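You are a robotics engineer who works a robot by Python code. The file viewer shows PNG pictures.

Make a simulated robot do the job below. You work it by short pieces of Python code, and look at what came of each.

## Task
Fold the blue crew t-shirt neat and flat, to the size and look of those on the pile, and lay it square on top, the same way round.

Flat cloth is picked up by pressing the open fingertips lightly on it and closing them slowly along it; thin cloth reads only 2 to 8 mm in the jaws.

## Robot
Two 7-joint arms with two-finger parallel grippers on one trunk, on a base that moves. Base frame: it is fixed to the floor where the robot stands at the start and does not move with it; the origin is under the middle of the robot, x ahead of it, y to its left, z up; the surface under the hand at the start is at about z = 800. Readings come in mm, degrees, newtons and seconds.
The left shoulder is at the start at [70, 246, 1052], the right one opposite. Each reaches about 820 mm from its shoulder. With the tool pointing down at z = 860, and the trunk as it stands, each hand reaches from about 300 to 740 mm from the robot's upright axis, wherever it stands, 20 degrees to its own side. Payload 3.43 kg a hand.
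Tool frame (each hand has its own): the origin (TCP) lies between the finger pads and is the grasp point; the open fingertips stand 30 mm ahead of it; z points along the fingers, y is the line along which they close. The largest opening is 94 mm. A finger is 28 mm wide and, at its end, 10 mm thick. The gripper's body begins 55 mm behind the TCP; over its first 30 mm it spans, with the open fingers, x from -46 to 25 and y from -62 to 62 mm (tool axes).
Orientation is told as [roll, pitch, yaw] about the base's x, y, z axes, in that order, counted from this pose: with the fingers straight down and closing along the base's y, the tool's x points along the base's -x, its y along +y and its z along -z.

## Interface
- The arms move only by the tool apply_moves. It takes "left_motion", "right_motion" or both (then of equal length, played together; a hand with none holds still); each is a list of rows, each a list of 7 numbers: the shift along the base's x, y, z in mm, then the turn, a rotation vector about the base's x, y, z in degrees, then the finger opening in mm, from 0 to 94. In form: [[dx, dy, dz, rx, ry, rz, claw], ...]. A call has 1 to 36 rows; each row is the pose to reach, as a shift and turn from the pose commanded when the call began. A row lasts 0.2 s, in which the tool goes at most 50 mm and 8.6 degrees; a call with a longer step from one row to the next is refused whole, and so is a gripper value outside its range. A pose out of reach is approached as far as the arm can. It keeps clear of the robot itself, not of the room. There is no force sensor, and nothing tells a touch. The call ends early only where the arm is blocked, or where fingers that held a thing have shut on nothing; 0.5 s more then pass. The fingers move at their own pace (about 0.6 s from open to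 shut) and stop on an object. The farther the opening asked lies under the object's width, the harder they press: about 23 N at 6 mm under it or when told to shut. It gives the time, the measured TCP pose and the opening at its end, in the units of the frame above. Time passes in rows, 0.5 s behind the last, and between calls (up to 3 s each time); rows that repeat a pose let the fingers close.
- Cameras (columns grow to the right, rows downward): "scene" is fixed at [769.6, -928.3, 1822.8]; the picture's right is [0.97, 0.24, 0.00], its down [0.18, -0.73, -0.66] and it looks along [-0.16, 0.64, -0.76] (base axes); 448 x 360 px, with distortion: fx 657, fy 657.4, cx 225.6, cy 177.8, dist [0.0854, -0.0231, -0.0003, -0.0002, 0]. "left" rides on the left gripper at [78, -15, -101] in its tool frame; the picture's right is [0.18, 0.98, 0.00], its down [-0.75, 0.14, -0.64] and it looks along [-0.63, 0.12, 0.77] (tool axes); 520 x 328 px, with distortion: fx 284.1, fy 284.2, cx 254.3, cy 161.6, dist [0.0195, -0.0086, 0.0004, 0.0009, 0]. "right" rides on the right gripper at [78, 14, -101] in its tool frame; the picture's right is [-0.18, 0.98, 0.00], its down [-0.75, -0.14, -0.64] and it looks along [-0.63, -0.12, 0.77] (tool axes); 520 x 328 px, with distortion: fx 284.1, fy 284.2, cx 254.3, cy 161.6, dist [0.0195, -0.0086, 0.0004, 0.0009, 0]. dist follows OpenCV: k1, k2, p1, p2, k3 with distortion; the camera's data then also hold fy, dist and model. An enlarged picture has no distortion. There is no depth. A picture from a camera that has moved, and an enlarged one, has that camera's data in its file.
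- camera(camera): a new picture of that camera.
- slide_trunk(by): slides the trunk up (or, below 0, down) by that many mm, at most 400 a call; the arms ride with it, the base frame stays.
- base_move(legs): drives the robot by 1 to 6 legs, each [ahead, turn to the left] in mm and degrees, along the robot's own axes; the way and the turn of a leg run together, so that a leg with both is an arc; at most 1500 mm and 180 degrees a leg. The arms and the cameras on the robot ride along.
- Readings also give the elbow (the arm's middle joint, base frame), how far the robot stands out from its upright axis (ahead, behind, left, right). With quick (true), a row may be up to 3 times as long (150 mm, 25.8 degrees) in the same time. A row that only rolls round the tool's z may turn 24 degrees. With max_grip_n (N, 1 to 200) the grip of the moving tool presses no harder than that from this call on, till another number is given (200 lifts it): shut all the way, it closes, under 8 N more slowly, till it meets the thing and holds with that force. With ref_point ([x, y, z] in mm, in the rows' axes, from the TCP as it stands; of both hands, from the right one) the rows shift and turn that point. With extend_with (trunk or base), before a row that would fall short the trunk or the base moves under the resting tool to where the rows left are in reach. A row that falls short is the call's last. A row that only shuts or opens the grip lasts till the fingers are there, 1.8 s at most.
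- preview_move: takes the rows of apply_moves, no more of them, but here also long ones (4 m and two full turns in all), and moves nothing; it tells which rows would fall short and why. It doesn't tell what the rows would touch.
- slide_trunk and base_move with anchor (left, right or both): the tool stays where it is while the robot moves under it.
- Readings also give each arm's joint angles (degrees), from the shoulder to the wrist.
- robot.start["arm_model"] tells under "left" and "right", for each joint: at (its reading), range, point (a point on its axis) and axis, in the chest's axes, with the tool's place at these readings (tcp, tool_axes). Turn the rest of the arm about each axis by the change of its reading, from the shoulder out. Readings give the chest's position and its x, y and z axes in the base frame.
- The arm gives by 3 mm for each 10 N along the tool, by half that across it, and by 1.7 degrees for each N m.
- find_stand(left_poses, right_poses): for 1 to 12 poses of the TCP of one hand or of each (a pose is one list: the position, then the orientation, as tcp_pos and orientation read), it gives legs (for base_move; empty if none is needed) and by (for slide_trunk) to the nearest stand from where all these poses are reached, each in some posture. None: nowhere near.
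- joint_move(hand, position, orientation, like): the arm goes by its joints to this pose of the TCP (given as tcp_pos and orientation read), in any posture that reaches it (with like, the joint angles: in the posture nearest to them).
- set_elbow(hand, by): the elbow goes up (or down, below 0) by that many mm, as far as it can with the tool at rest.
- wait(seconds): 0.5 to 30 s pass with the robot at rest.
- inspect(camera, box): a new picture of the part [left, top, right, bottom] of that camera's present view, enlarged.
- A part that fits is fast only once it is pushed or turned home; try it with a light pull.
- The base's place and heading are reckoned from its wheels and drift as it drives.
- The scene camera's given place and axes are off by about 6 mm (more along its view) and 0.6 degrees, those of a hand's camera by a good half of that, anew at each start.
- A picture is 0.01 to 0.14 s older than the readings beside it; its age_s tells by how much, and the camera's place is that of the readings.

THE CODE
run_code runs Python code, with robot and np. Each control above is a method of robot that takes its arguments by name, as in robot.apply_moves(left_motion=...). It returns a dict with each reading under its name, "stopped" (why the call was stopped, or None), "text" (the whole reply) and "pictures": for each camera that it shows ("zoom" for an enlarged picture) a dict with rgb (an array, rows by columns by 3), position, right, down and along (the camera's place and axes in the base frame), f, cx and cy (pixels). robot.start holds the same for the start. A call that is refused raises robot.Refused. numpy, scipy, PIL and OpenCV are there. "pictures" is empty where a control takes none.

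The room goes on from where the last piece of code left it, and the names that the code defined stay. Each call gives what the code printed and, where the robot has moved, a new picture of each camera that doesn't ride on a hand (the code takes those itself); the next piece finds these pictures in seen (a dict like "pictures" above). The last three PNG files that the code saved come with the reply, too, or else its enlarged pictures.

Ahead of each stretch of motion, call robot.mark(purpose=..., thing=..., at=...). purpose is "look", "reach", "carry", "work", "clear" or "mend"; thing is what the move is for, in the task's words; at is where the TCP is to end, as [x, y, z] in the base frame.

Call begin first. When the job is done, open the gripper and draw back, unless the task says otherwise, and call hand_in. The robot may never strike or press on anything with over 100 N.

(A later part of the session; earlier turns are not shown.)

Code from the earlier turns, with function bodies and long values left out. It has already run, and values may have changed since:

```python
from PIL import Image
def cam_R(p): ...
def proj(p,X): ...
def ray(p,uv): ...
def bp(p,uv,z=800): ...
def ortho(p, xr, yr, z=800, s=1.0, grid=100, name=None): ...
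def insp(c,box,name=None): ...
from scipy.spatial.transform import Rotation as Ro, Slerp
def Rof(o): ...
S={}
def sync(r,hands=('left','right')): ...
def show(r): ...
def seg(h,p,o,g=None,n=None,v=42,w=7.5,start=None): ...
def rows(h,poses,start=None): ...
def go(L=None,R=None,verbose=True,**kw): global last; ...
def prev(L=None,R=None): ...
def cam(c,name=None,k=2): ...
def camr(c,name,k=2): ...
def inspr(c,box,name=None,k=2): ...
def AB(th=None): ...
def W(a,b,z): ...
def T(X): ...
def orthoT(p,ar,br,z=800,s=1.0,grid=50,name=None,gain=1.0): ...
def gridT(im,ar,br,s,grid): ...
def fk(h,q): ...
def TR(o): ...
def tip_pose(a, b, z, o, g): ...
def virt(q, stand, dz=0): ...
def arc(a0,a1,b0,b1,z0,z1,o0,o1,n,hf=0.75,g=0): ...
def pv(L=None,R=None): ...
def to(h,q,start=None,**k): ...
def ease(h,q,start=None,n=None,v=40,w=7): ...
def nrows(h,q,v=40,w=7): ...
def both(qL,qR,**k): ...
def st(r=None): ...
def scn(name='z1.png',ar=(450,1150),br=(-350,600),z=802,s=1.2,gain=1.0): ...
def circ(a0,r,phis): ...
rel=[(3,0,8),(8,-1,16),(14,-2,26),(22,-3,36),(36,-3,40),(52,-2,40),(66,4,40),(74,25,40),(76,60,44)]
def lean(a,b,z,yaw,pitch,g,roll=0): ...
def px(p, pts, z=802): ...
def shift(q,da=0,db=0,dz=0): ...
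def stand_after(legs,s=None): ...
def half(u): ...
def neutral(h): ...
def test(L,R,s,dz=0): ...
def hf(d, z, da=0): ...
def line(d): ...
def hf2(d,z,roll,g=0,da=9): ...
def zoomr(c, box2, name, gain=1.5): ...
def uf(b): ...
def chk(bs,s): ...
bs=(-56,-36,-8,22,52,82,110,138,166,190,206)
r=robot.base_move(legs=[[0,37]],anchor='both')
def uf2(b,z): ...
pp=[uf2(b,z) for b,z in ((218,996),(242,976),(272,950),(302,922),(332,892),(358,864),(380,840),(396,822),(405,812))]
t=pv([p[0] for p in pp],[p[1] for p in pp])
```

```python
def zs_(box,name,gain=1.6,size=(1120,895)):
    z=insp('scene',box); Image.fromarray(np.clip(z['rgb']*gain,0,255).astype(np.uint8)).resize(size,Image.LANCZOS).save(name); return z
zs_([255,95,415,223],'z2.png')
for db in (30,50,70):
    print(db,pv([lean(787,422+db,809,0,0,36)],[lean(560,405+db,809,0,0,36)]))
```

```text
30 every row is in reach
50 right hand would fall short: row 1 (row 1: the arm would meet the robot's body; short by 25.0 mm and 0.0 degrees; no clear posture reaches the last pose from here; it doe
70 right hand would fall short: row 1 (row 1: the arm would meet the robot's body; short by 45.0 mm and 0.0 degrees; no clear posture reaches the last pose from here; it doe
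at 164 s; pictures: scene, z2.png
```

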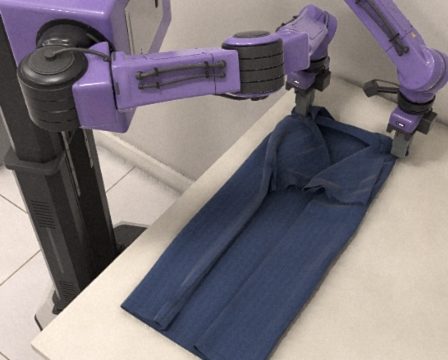

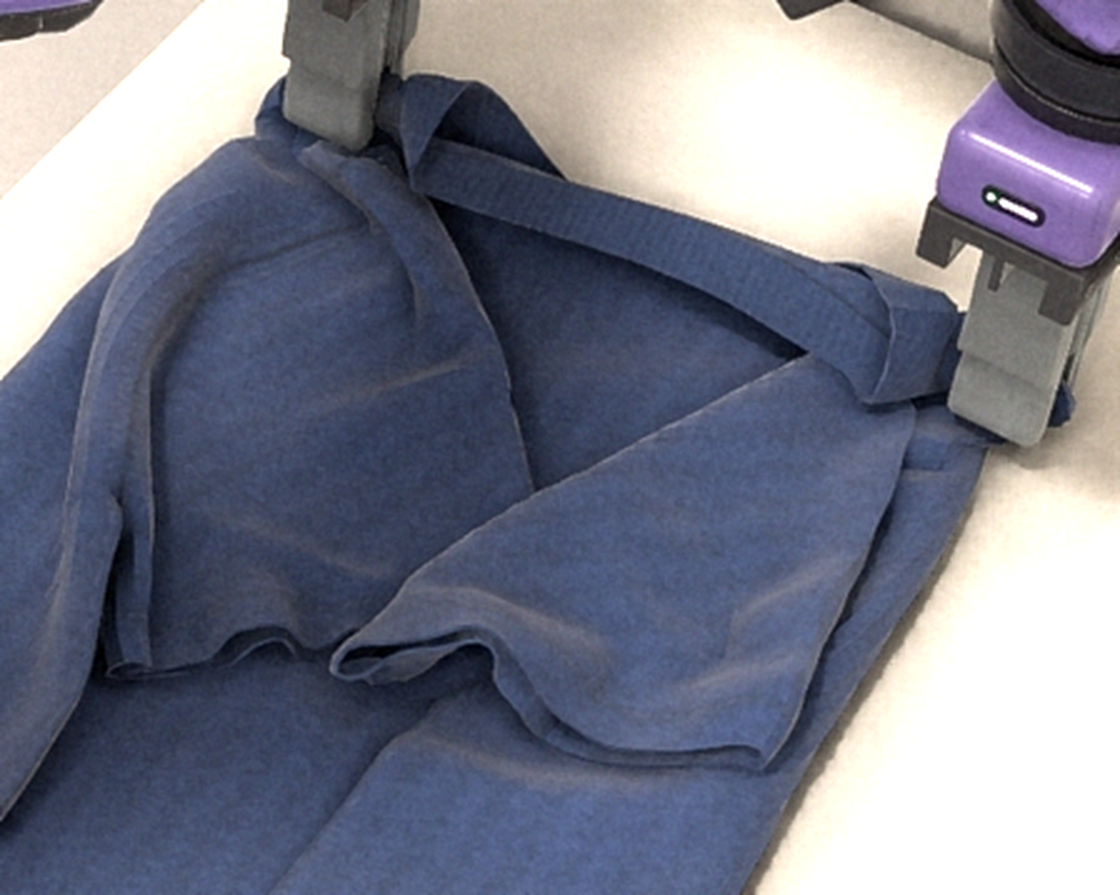

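```python
rel4=[(3,811,10,0),(8,810,18,2),(14,809.5,24,4),(26,810,24,8),(42,811,24,13),(56,812,24,18),(68,815,24,22),(72,835,26,22),(55,870,32,16),(25,905,36,8),(-10,925,40,0)]
Lq=[lean(787+d*0.1,422+d,z,0,0,g,roll=rl) for d,z,g,rl in rel4]; Rq=[lean(560-d*0.08,405+d,z,0,0,g,roll=rl) for d,z,g,rl in rel4]
t=pv(Lq,Rq); print(t)
if 'every' in t:
    robot.mark(purpose='clear',thing='shoulders of the blue t-shirt',at=[float(x) for x in Lq[-1]['p']])
    go(Lq,Rq,verbose=False); st()
    pl38=cam('left'); pr38=camr('right','r.png'); sc38=scn(ar=(480,950),br=(-300,560),s=1.3,gain=1.3)
    z38=zs_([255,85,425,221],'z2.png')
```

```text
every row is in reach
left tip [786.5 412.4 924.9] cmd [786. 412. 925.] ori [ 0.1  0.  -0.3] open 40.0 elbow [ 473.  442. 1262.] J [110.   3.  42.  58. -22. -78.  31.]
right tip [560.9 395.1 925.1] cmd [560.8 395.  925. ] ori [0.2 0.2 0.1] open 39.7 elbow [ 640.   84. 1245.] J [105. -13.  69.  76. -44. -84. 133.]
base [270.6  72.    0. ] 26.6 chest z 1183.9 t 166.9 None
at 167 s; pictures: scene, r.png, z1.png, z2.png
```

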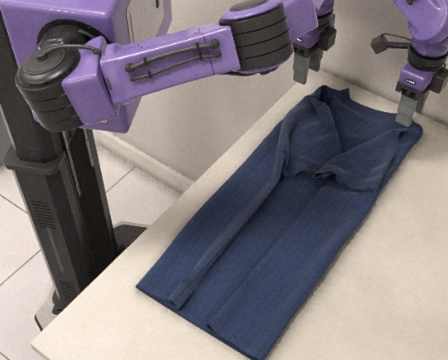

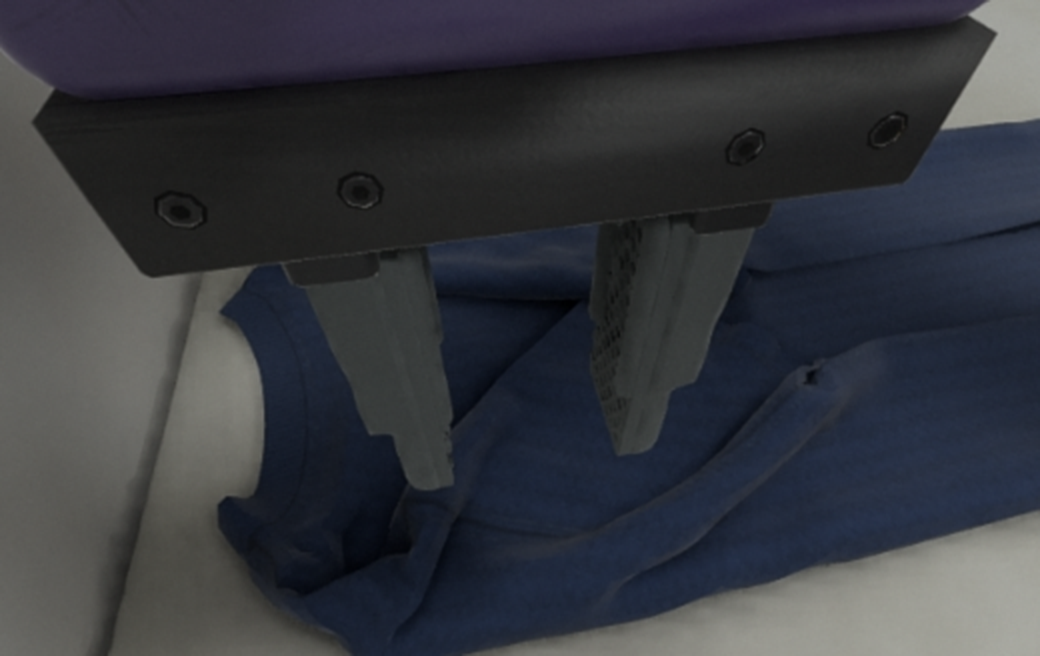

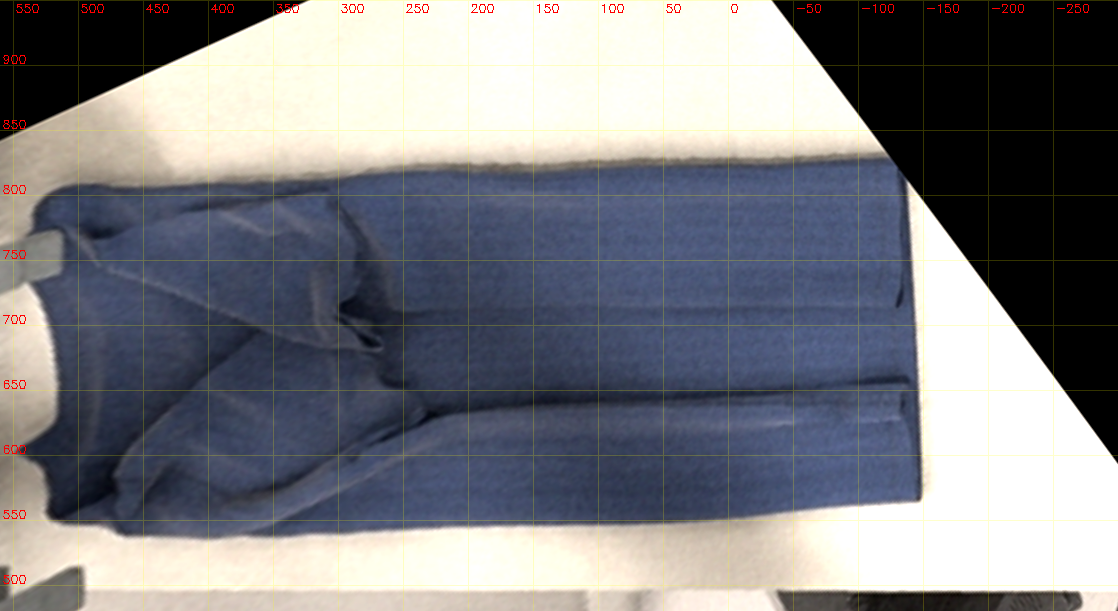

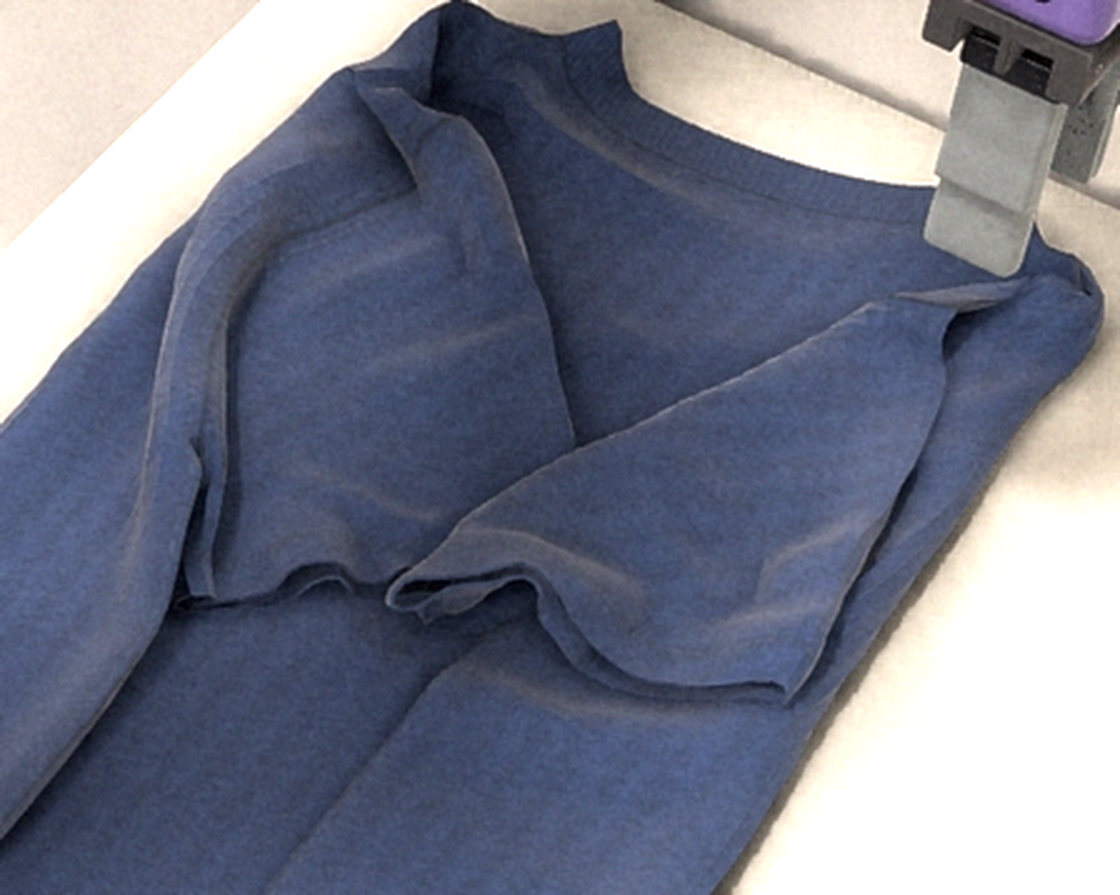

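```python
def seqB():
    Rr=[lean(785,325,870,18,0,40),lean(785,325,808,18,0,40),lean(830,370,930,45,0,0),lean(930,400,965,59,-15,0),lean(930,400,965,59,-15,0),lean(930,400,965,59,-15,0),lean(965,410,955,59,-20,0),lean(900,410,975,65,-15,0),lean(900,410,975,65,-15,0),lean(900,410,975,65,-15,0),lean(900,410,975,65,-15,0),lean(815,400,995,90,0,0),lean(630,385,820,121,0,0),lean(570,385,820,121,0,36)]
    Ll=[lean(500,350,950,30,10,40),lean(500,350,950,30,10,40),lean(500,350,950,30,10,40),lean(700,330,870,10,0,40),lean(700,330,806,10,0,40),lean(560,385,980,90,0,0),lean(400,385,955,121,20,0),lean(540,385,995,90,0,0),lean(730,390,818,59,0,0),lean(780,390,818,59,0,36),lean(500,350,980,59,10,36),lean(450,350,980,59,15,36),lean(400,350,980,59,20,36),lean(400,350,980,59,20,36)]
    return Ll,Rr
Ll,Rr=seqB()
for a0,b0 in ((320,0),(350,0),(350,30),(380,0),(380,-30),(320,-30)):
    for h in (42,52):
        print((a0,b0,h),test(Ll,Rr,(a0,b0,h)))
```

```text
(320, 0, 42) r 5, 6, 7, 8, 9, 10, 11, 12 the arm is stretched 21.0
(320, 0, 52) l 11 joint 2 at its end (1 is at  36.0
(350, 0, 42) r 8, 9 the arm is stretched 22.0
(350, 0, 52) l 11 joint 2 at its end (1 is at  5.0
(350, 30, 42) ok
(350, 30, 52) ok
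(380, 0, 42) l 14, 15 joint 1, 4 at its end (1 is  16.0
(380, 0, 52) ok
(380, -30, 42) r 5, 6, 7, 8, 9, 10, 11, 12 the arm is stretched 17.0
(380, -30, 52) ok
(320, -30, 42) l 11 the arm would meet the other 13.0 | r 5, 6, 7, 8, 9, 10, 11, 12, 13 the arm is stretched 78.0
(320, -30, 52) l 11 joint 2 at its end (1 is at  44.0 | r 8, 9 the arm is stretched 15.0
at 167 s; pictures: scene
```

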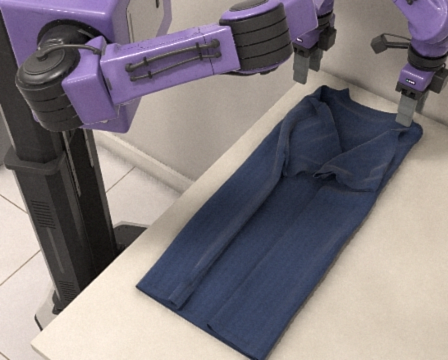

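```python
for legs in ([[0,-25],[70,0],[0,42]],[[0,-38],[76,0],[0,57]],[[0,-55],[90,0],[0,75]],[[0,-48],[84,0],[0,67]]):
    s=stand_after(legs); print(legs,s,test(Ll,Rr,s))
```

```text
[[0, -25], [70, 0], [0, 42]] (np.float64(340.5), np.float64(74.0), 43.6) l 11 the arm would meet the other 4.0
[[0, -38], [76, 0], [0, 57]] (np.float64(345.1), np.float64(57.0), 45.6) l 11 the arm would meet the other 4.0
[[0, -55], [90, 0], [0, 75]] (np.float64(349.7), np.float64(29.2), 46.6) ok
[[0, -48], [84, 0], [0, 67]] (np.float64(348.8), np.float64(41.4), 45.6) ok
at 167 s; pictures: scene
```

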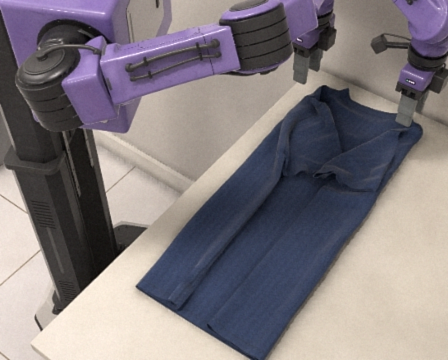

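```python
legs=[[0,-40],[78,0],[0,59]]; s=stand_after(legs); print(s)
qR=virt(lean(782,322,905,18,0,40),s); qL=virt(lean(545,345,950,20,0,40),s)
def bez(h,ctrl,q,n,start=None):
    s_=start or S[h]; sl=Slerp([0,1],Ro.concatenate([s_['R'],q['R']]))
    t=np.arange(1,n+1)/n; u=t-0.3*np.sin(2*np.pi*t)/(2*np.pi)
    return [dict(p=(1-x)**2*s_['p']+2*x*(1-x)*np.array(ctrl)+x*x*q['p'],R=sl(min(1,x)),g=s_['g']+(q['g']-s_['g'])*x) for x in u]
n=14
R=bez('right',W(540,130,960),qR,n); L=bez('left',W(740,450,1000),qL,n)
t=pv(L,R); print(t,T(qL['p']),T(qR['p']))
if 'every' in t:
    robot.mark(purpose='mend',thing='reach for the far sleeve tip of the blue t-shirt',at=[float(x) for x in W(782,322,935)])
    go(L,R,verbose=False); st()
    r=robot.base_move(legs=legs); last=r; sync(r); st()
    pl39=camr('left','l.png'); pr39=camr('right','r.png')
    i1=orthoT(pl39,(520,880),(200,560),z=810,s=1.55,grid=25,gain=1.4);i2=orthoT(pr39,(520,880),(200,560),z=810,s=1.55,grid=25,gain=2)
    Image.fromarray(np.hstack([i1,i2])).save('z1.png')
```

```text
(np.float64(346.4), np.float64(54.0), 45.6)
every row is in reach [553.0790739  282.53084762 980.        ] [769.67890877 183.62426777 935.        ]
left tip [552.7 282.7 949.9] cmd [553.1 282.5 950. ] ori [ 0.  -0.1  0.7] open 40.0 elbow [ 368.  434. 1406.] J [145.  11.  41. 127. -36. -49.  58.]
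right tip [769.4 183.4 905.2] cmd [769.7 183.6 905. ] ori [ 0.   0.  -0.8] open 39.7 elbow [ 726. -127. 1246.] J [107.  32.  60.  99. -55. -80. 111.]
base [270.6  72.    0. ] 26.6 chest z 1182.8 t 170.3 None
left tip [547.9 343.8 949.6] cmd [547.9 343.8 949.6] ori [-0.1  0.1 18.9] open 40.0 elbow [ 325.  431. 1405.] J [145.  11.  41. 127. -35. -49.  58.]
right tip [785.1 317.2 904.6] cmd [785.1 317.2 904.6] ori [ 0.   0.  17.3] open 39.7 elbow [ 839.    9. 1246.] J [107.  32.  60.  99. -55. -80. 111.]
base [344.6  49.7   0. ] 44.6 chest z 1182.8 t 176.3 None
at 176 s; pictures: scene, l.png, r.png, z1.png
```

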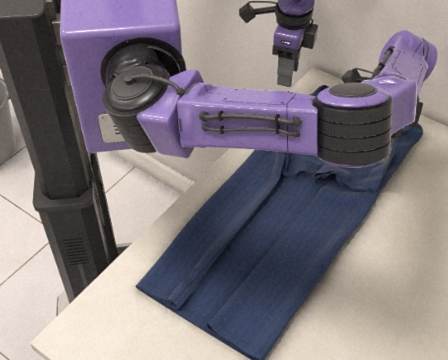

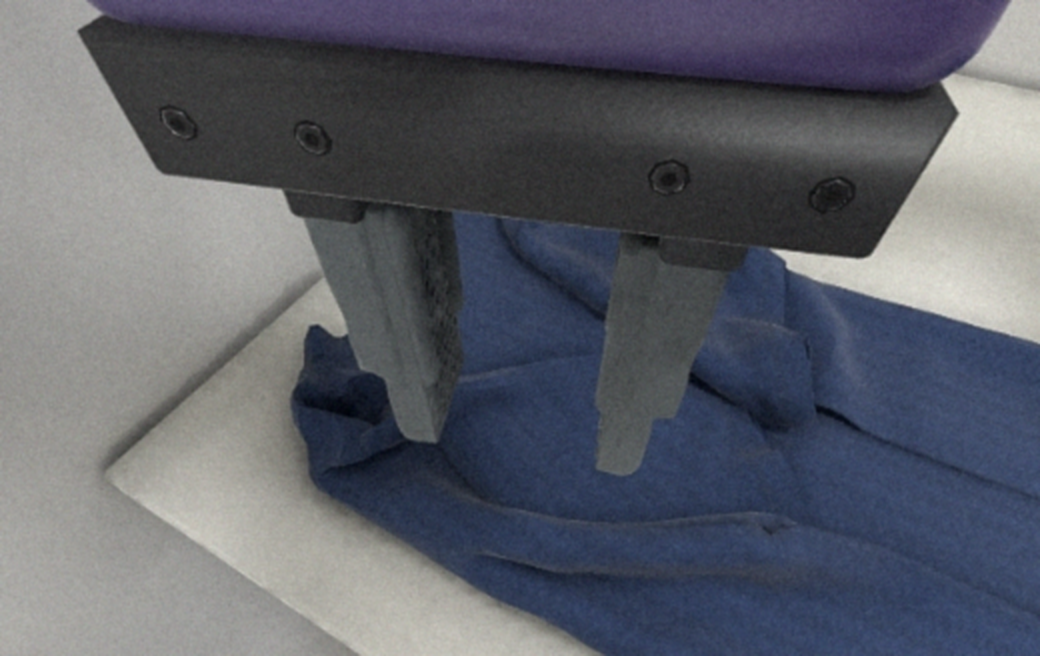

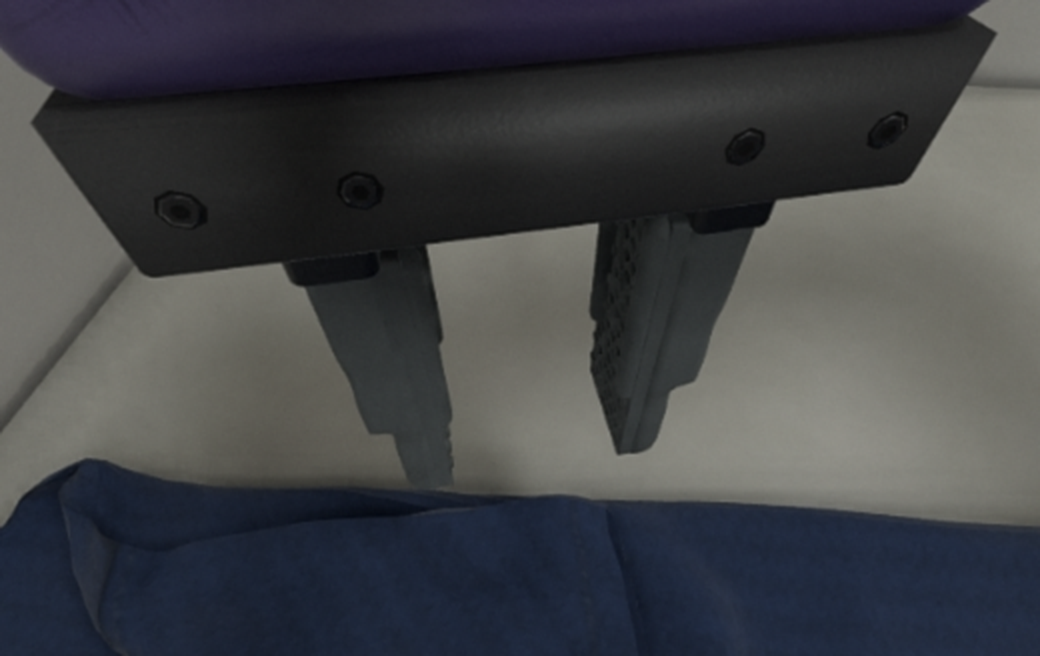

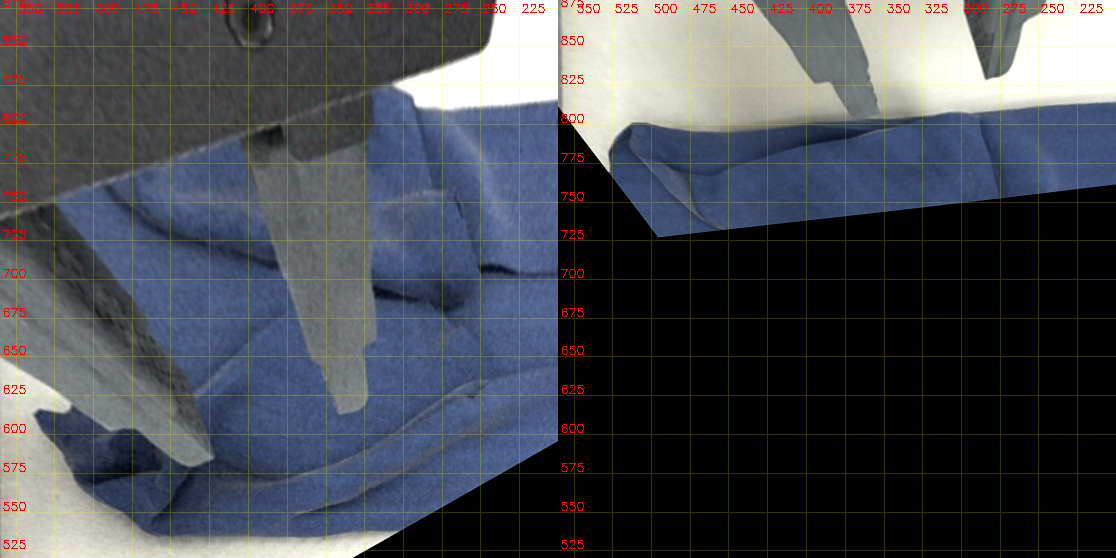

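```python
Ra=[lean(782,308,868,19,0,44),lean(779,298,836,20,0,44),lean(778,295,818,20,0,44),lean(778,295,810,20,0,44)]
n=6
Ra+=[lean(778-2*i/n,295+6*i/n,810,20,0,44*(1-i/n)) for i in range(1,n+1)]; Ra+=Ra[-1:]
Ru=[lean(778,303,822,21,0,0),lean(784,310,845,24,0,0),lean(794,322,875,29,0,0),lean(804,334,900,35,0,0)]
t=pv(None,Ra+Ru); print(t)
if 'every' in t:
    go(None,Ra,verbose=False); st()
    if last['right_opening']>1.5:
        robot.mark(purpose='mend',thing='lift the far sleeve of the blue t-shirt out',at=[float(x) for x in W(920,390,990)])
        go(None,Ru,verbose=False); st()
    pl40=camr('left','l.png'); pr40=camr('right','r.png')
```

```text
every row is in reach
left tip [548.  343.5 949.7] cmd [547.9 343.8 949.6] ori [-0.1  0.1 18.9] open 40.0 elbow [ 325.  431. 1405.] J [145.  11.  41. 127. -35. -49.  58.]
right tip [775.9 300.4 810.4] cmd [776. 301. 810.] ori [-0.2  0.2 20.1] open 3.5 elbow [ 843.   21. 1202.] J [ 98.  30.  55.  98. -67. -69. 108.]
base [344.6  49.7   0. ] 44.6 chest z 1182.9 t 178.7 None
left tip [548.  343.7 949.6] cmd [547.9 343.8 949.6] ori [-0.1  0.1 18.9] open 40.0 elbow [ 325.  431. 1406.] J [145.  11.  41. 127. -35. -49.  58.]
right tip [803.8 333.9 900.4] cmd [804. 334. 900.] ori [-0.   0.1 34.8] open 3.5 elbow [ 839.   19. 1232.] J [104.  30.  63.  92. -55. -82.  91.]
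base [344.6  49.7   0. ] 44.6 chest z 1183.1 t 180.0 None
at 181 s; pictures: scene, l.png, r.png
```

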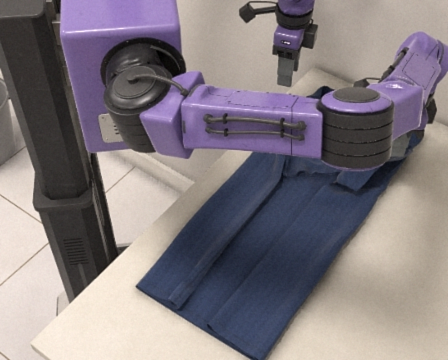

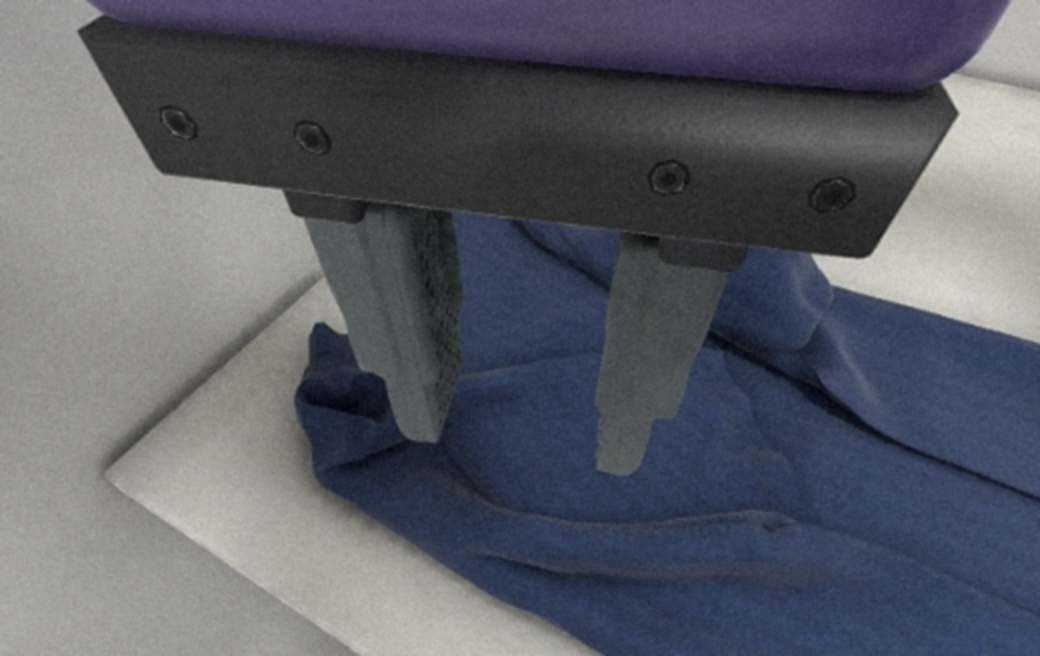

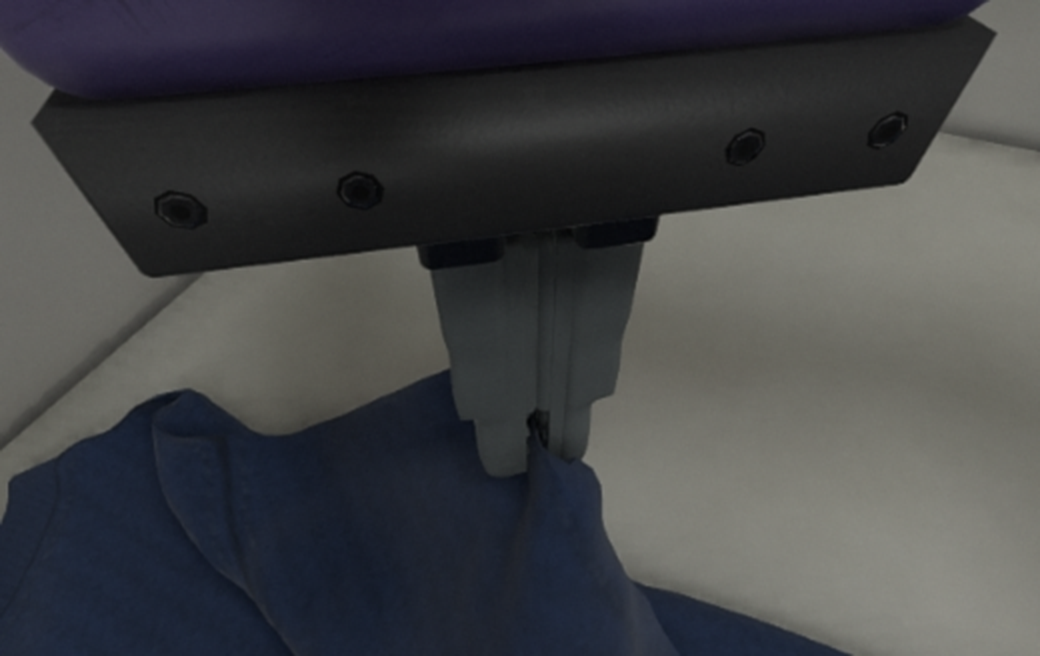

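```python
print(px(pl40,[[722,350],[795,490],[600,357]],808))
qR=lean(915,378,955,56,-10,0); qL=lean(680,322,880,0,0,42)
n=7
R=ease('right',qR,n=n); L=[S['left']]*1+ease('left',qL,n=n-1)
t=pv(L,R); print(t)
if 'every' in t:
    go(L,R,verbose=False); st()
    pl41=camr('left','l.png'); pr41=camr('right','r.png')
    i1=orthoT(pl41,(600,800),(210,420),z=807,s=2.6,grid=10,gain=1.7);i2=orthoT(pl40,(600,800),(210,420),z=807,s=2.6,grid=10,gain=1.7)
    Image.fromarray(np.hstack([i1,i2])).save('z1.png')
```

```text
[[722.7 308.4 808. ]
 [653.1 249.1 808. ]
 [681.3 370.7 808. ]]
every row is in reach
left tip [680.2 321.5 880. ] cmd [680. 322. 880.] ori [ 0.1 -0.1  0.2] open 42.9 elbow [ 438.  422. 1310.] J [120.  -5.  46.  94. -38. -56.  43.]
right tip [915.1 377.3 955.1] cmd [915. 378. 955.] ori [-8.5 -5.7 56.5] open 3.5 elbow [ 826.   51. 1233.] J [103.  24.  67.  70. -55. -92.  60.]
base [344.6  49.7   0. ] 44.6 chest z 1182.8 t 182.8 None
at 184 s; pictures: scene, l.png, r.png, z1.png
```

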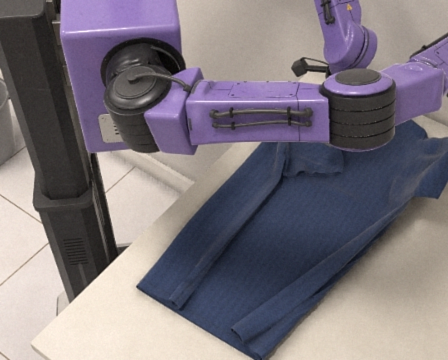

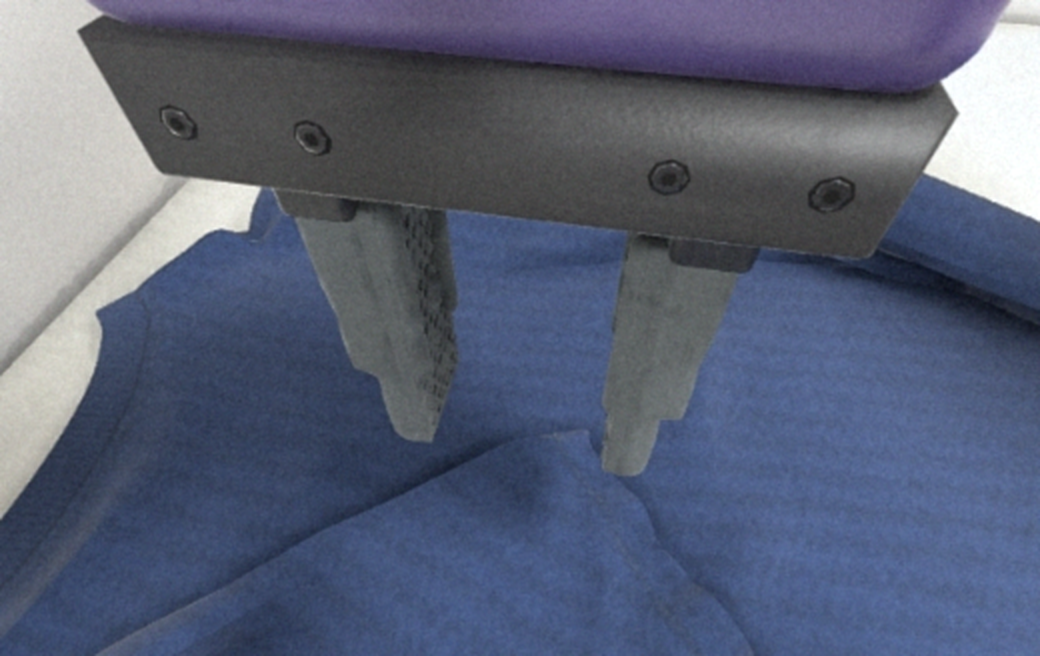

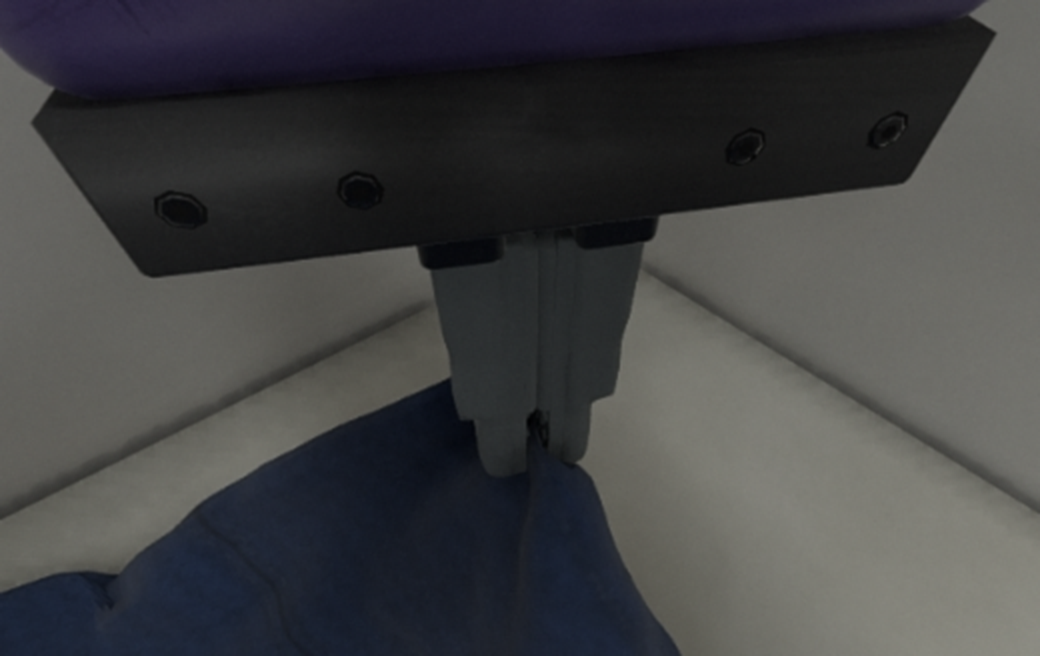

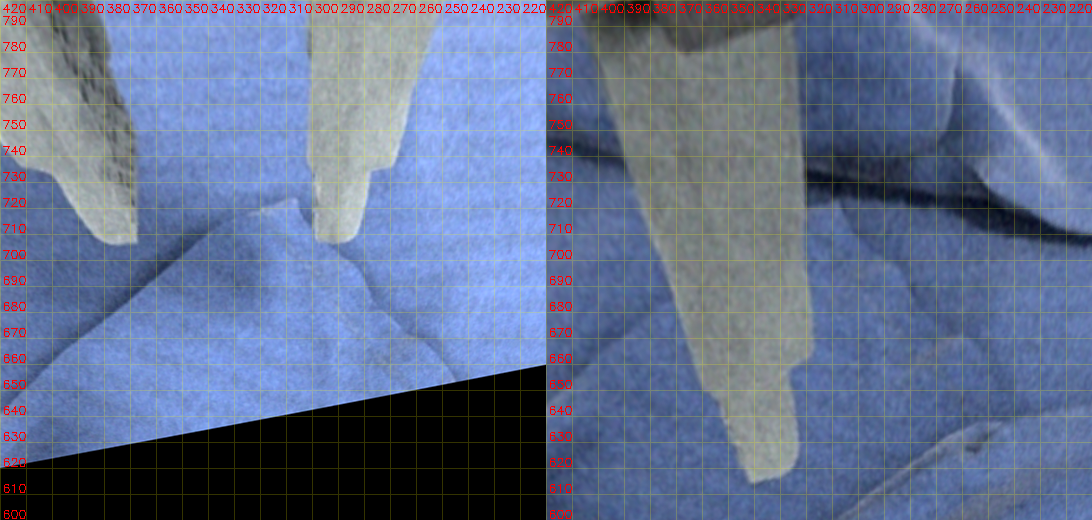

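```python
La=ease('left',lean(707,316,826,85,0,44),w=7.2)
La+=[lean(707,316,812,85,0,44),lean(707,316,804.8,85,0,44)]
n=7
La+=[lean(707-19*i/n,316+1.5*i/n,804.8,85,0,44*(1-i/n)) for i in range(1,n+1)]; La+=La[-1:]
Lu=[lean(686,318,818,85,0,0),lean(676,324,842,86,0,0),lean(660,334,872,87,0,0)]
t=pv(La+Lu,None); print(t)
if 'every' in t:
    robot.mark(purpose='mend',thing='pinch the near sleeve tip of the blue t-shirt',at=[float(x) for x in La[-1]['p']])
    go(La,None,verbose=False); st()
    if last['left_opening']>1.5:
        go(Lu,None,verbose=False); st()
    pl42=camr('left','l.png')
```

```text
every row is in reach
left tip [688.7 317.4 805.5] cmd [688.  317.5 804.8] ori [ 0.2 -0.1 84.9] open 2.6 elbow [ 470.  400. 1266.] J [112. -14.  39.  87. -38. -48. 124.]
right tip [915.  377.9 954.9] cmd [915. 378. 955.] ori [-8.5 -5.7 56.4] open 3.5 elbow [ 825.   52. 1233.] J [103.  24.  67.  69. -55. -92.  60.]
base [344.6  49.7   0. ] 44.6 chest z 1182.6 t 190.0 None
left tip [660.  333.5 872.1] cmd [660. 334. 872.] ori [ 0.1 -0.2 86.9] open 2.6 elbow [ 432.  418. 1323.] J [124.  -5.  42.  99. -36. -50. 126.]
right tip [915.  377.8 954.8] cmd [915. 378. 955.] ori [-8.5 -5.7 56.4] open 3.5 elbow [ 825.   52. 1233.] J [103.  24.  67.  69. -55. -92.  60.]
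base [344.6  49.7   0. ] 44.6 chest z 1182.4 t 191.1 None
at 191 s; pictures: scene, l.png
```

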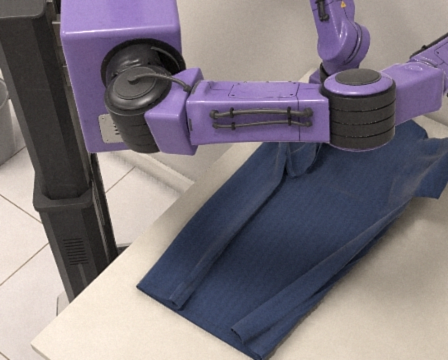

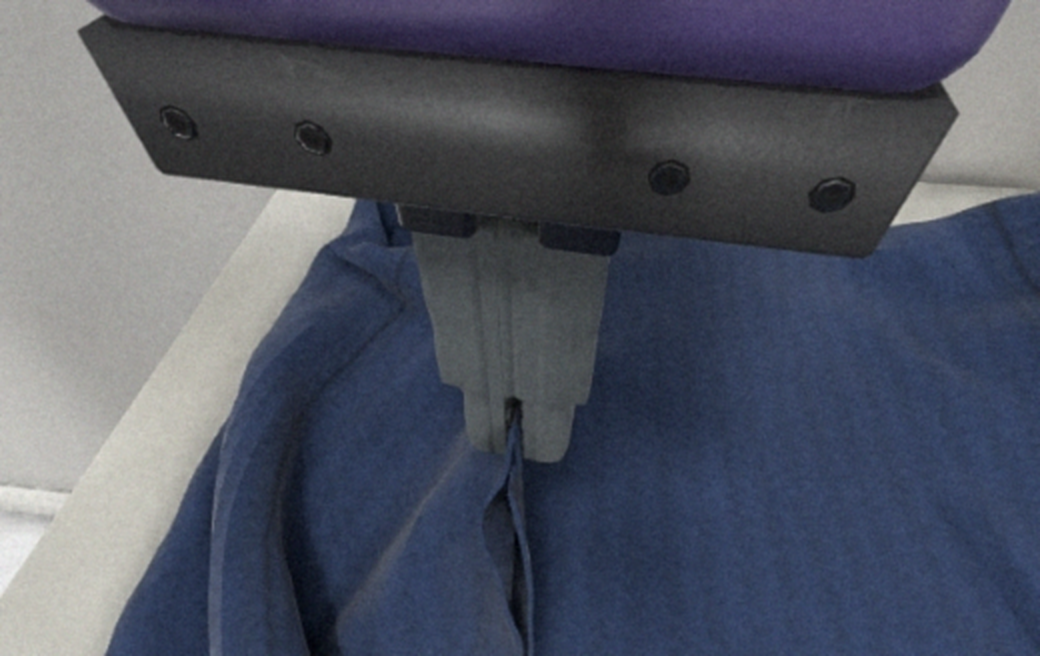

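```python
pth=[(640,342,898,88,0),(614,350,928,89,0),(584,356,956,90,0),(552,361,978,90,2),(518,364,988,90,5),(484,366,986,90,9),(452,366,977,90,13),(424,366,965,90,17),(402,366,954,90,20),(390,366,947,90,22)]
L=[lean(a,b,z,y,p_,0) for a,b,z,y,p_ in pth]
R=ease('right',lean(962,388,952,59,-22,0),n=len(L))
t=pv(L,R); print(t)
if 'every' in t:
    robot.mark(purpose='mend',thing='spread both sleeves of the blue t-shirt',at=[float(x) for x in L[-1]['p']])
    go(L,R,verbose=False); st()
    pl43=camr('left','l.png'); pr43=camr('right','r.png'); sc43=scn(ar=(380,1000),br=(-250,600),s=1.3,gain=1.3)
```

```text
every row is in reach
left tip [390.1 365.6 946.9] cmd [390. 366. 947.] ori [22.   0.  89.9] open 2.6 elbow [ 277.  447. 1411.] J [150.  20.  31. 141. -28. -66. 128.]
right tip [961.8 387.6 951.9] cmd [962. 388. 952.] ori [-19.  -11.1  60.8] open 3.5 elbow [ 820.   65. 1228.] J [102.  21.  64.  65. -67. -89.  58.]
base [344.6  49.7   0. ] 44.6 chest z 1182.2 t 193.8 None
at 194 s; pictures: scene, l.png, r.png, z1.png
```

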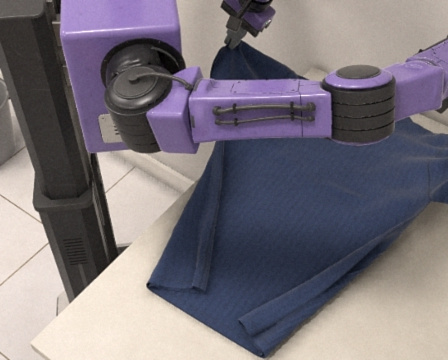

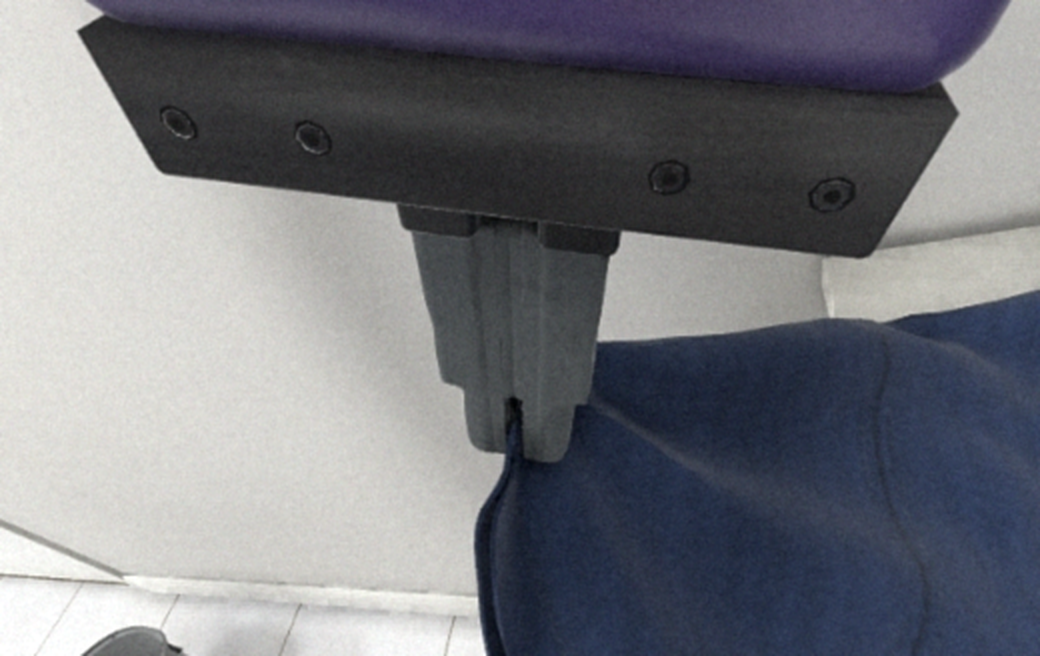

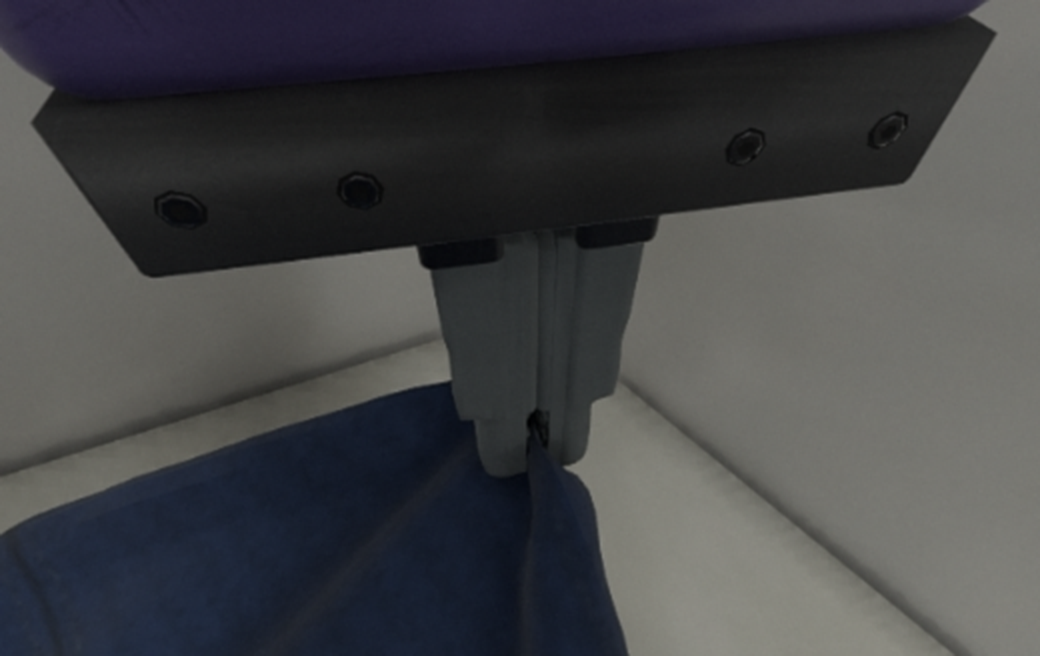

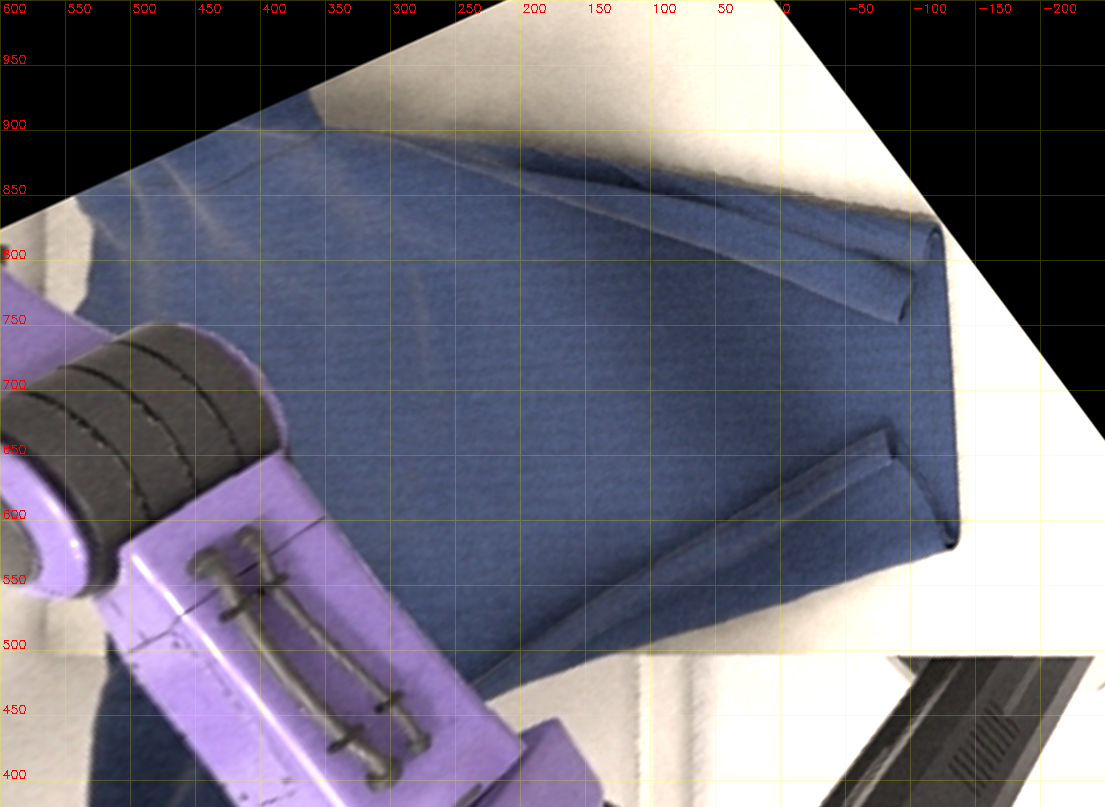

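```python
pth=[(398,366,950,21),(420,366,960,18),(448,367,971,14),(478,368,980,10),(508,369,986,6),(536,370,987,3),(562,371,974,0),(588,372,948,0),(614,373,922,0),(640,374,896,0),(662,374,874,0),(682,375,854,0),(698,375,838,0),(710,375,826,0),(717,375,819,0)]
L=[lean(a,b,z,90,p_,0) for a,b,z,p_ in pth]
R=ease('right',lean(932,388,915,59,-12,0),n=5)
Lq=[lean(717+da,375,817+dz,90,-da*0.2,g) for da,dz,g in rel[:-1]]+[lean(775,372,880,90,-10,40)]
t=pv(L+Lq,R); print(t)
if 'every' in t:
    robot.mark(purpose='work',thing='lay the near sleeve of the blue t-shirt in flat',at=[float(x) for x in L[-1]['p']])
    go(L,R,verbose=False); st()
    pl44=camr('left','l.png'); sc44=scn(ar=(450,1000),br=(-250,600),s=1.3,gain=1.3)
    orthoT(pl44,(480,900),(280,600),z=805,s=2,grid=25,gain=1.3,name='z2.png')
```

```text
every row is in reach
left tip [717.3 374.5 818.9] cmd [717. 375. 819.] ori [ 0.3 -0.  89.8] open 2.6 elbow [ 462.  423. 1251.] J [108.  -9.  39.  77. -35. -56. 120.]
right tip [932.4 388.2 915.1] cmd [932. 388. 915.] ori [-10.2  -6.1  59.8] open 3.5 elbow [ 821.   68. 1209.] J [ 98.  21.  66.  63. -60. -88.  53.]
base [344.6  49.7   0. ] 44.6 chest z 1183.6 t 197.6 None
at 199 s; pictures: scene, l.png, z1.png, z2.png
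```

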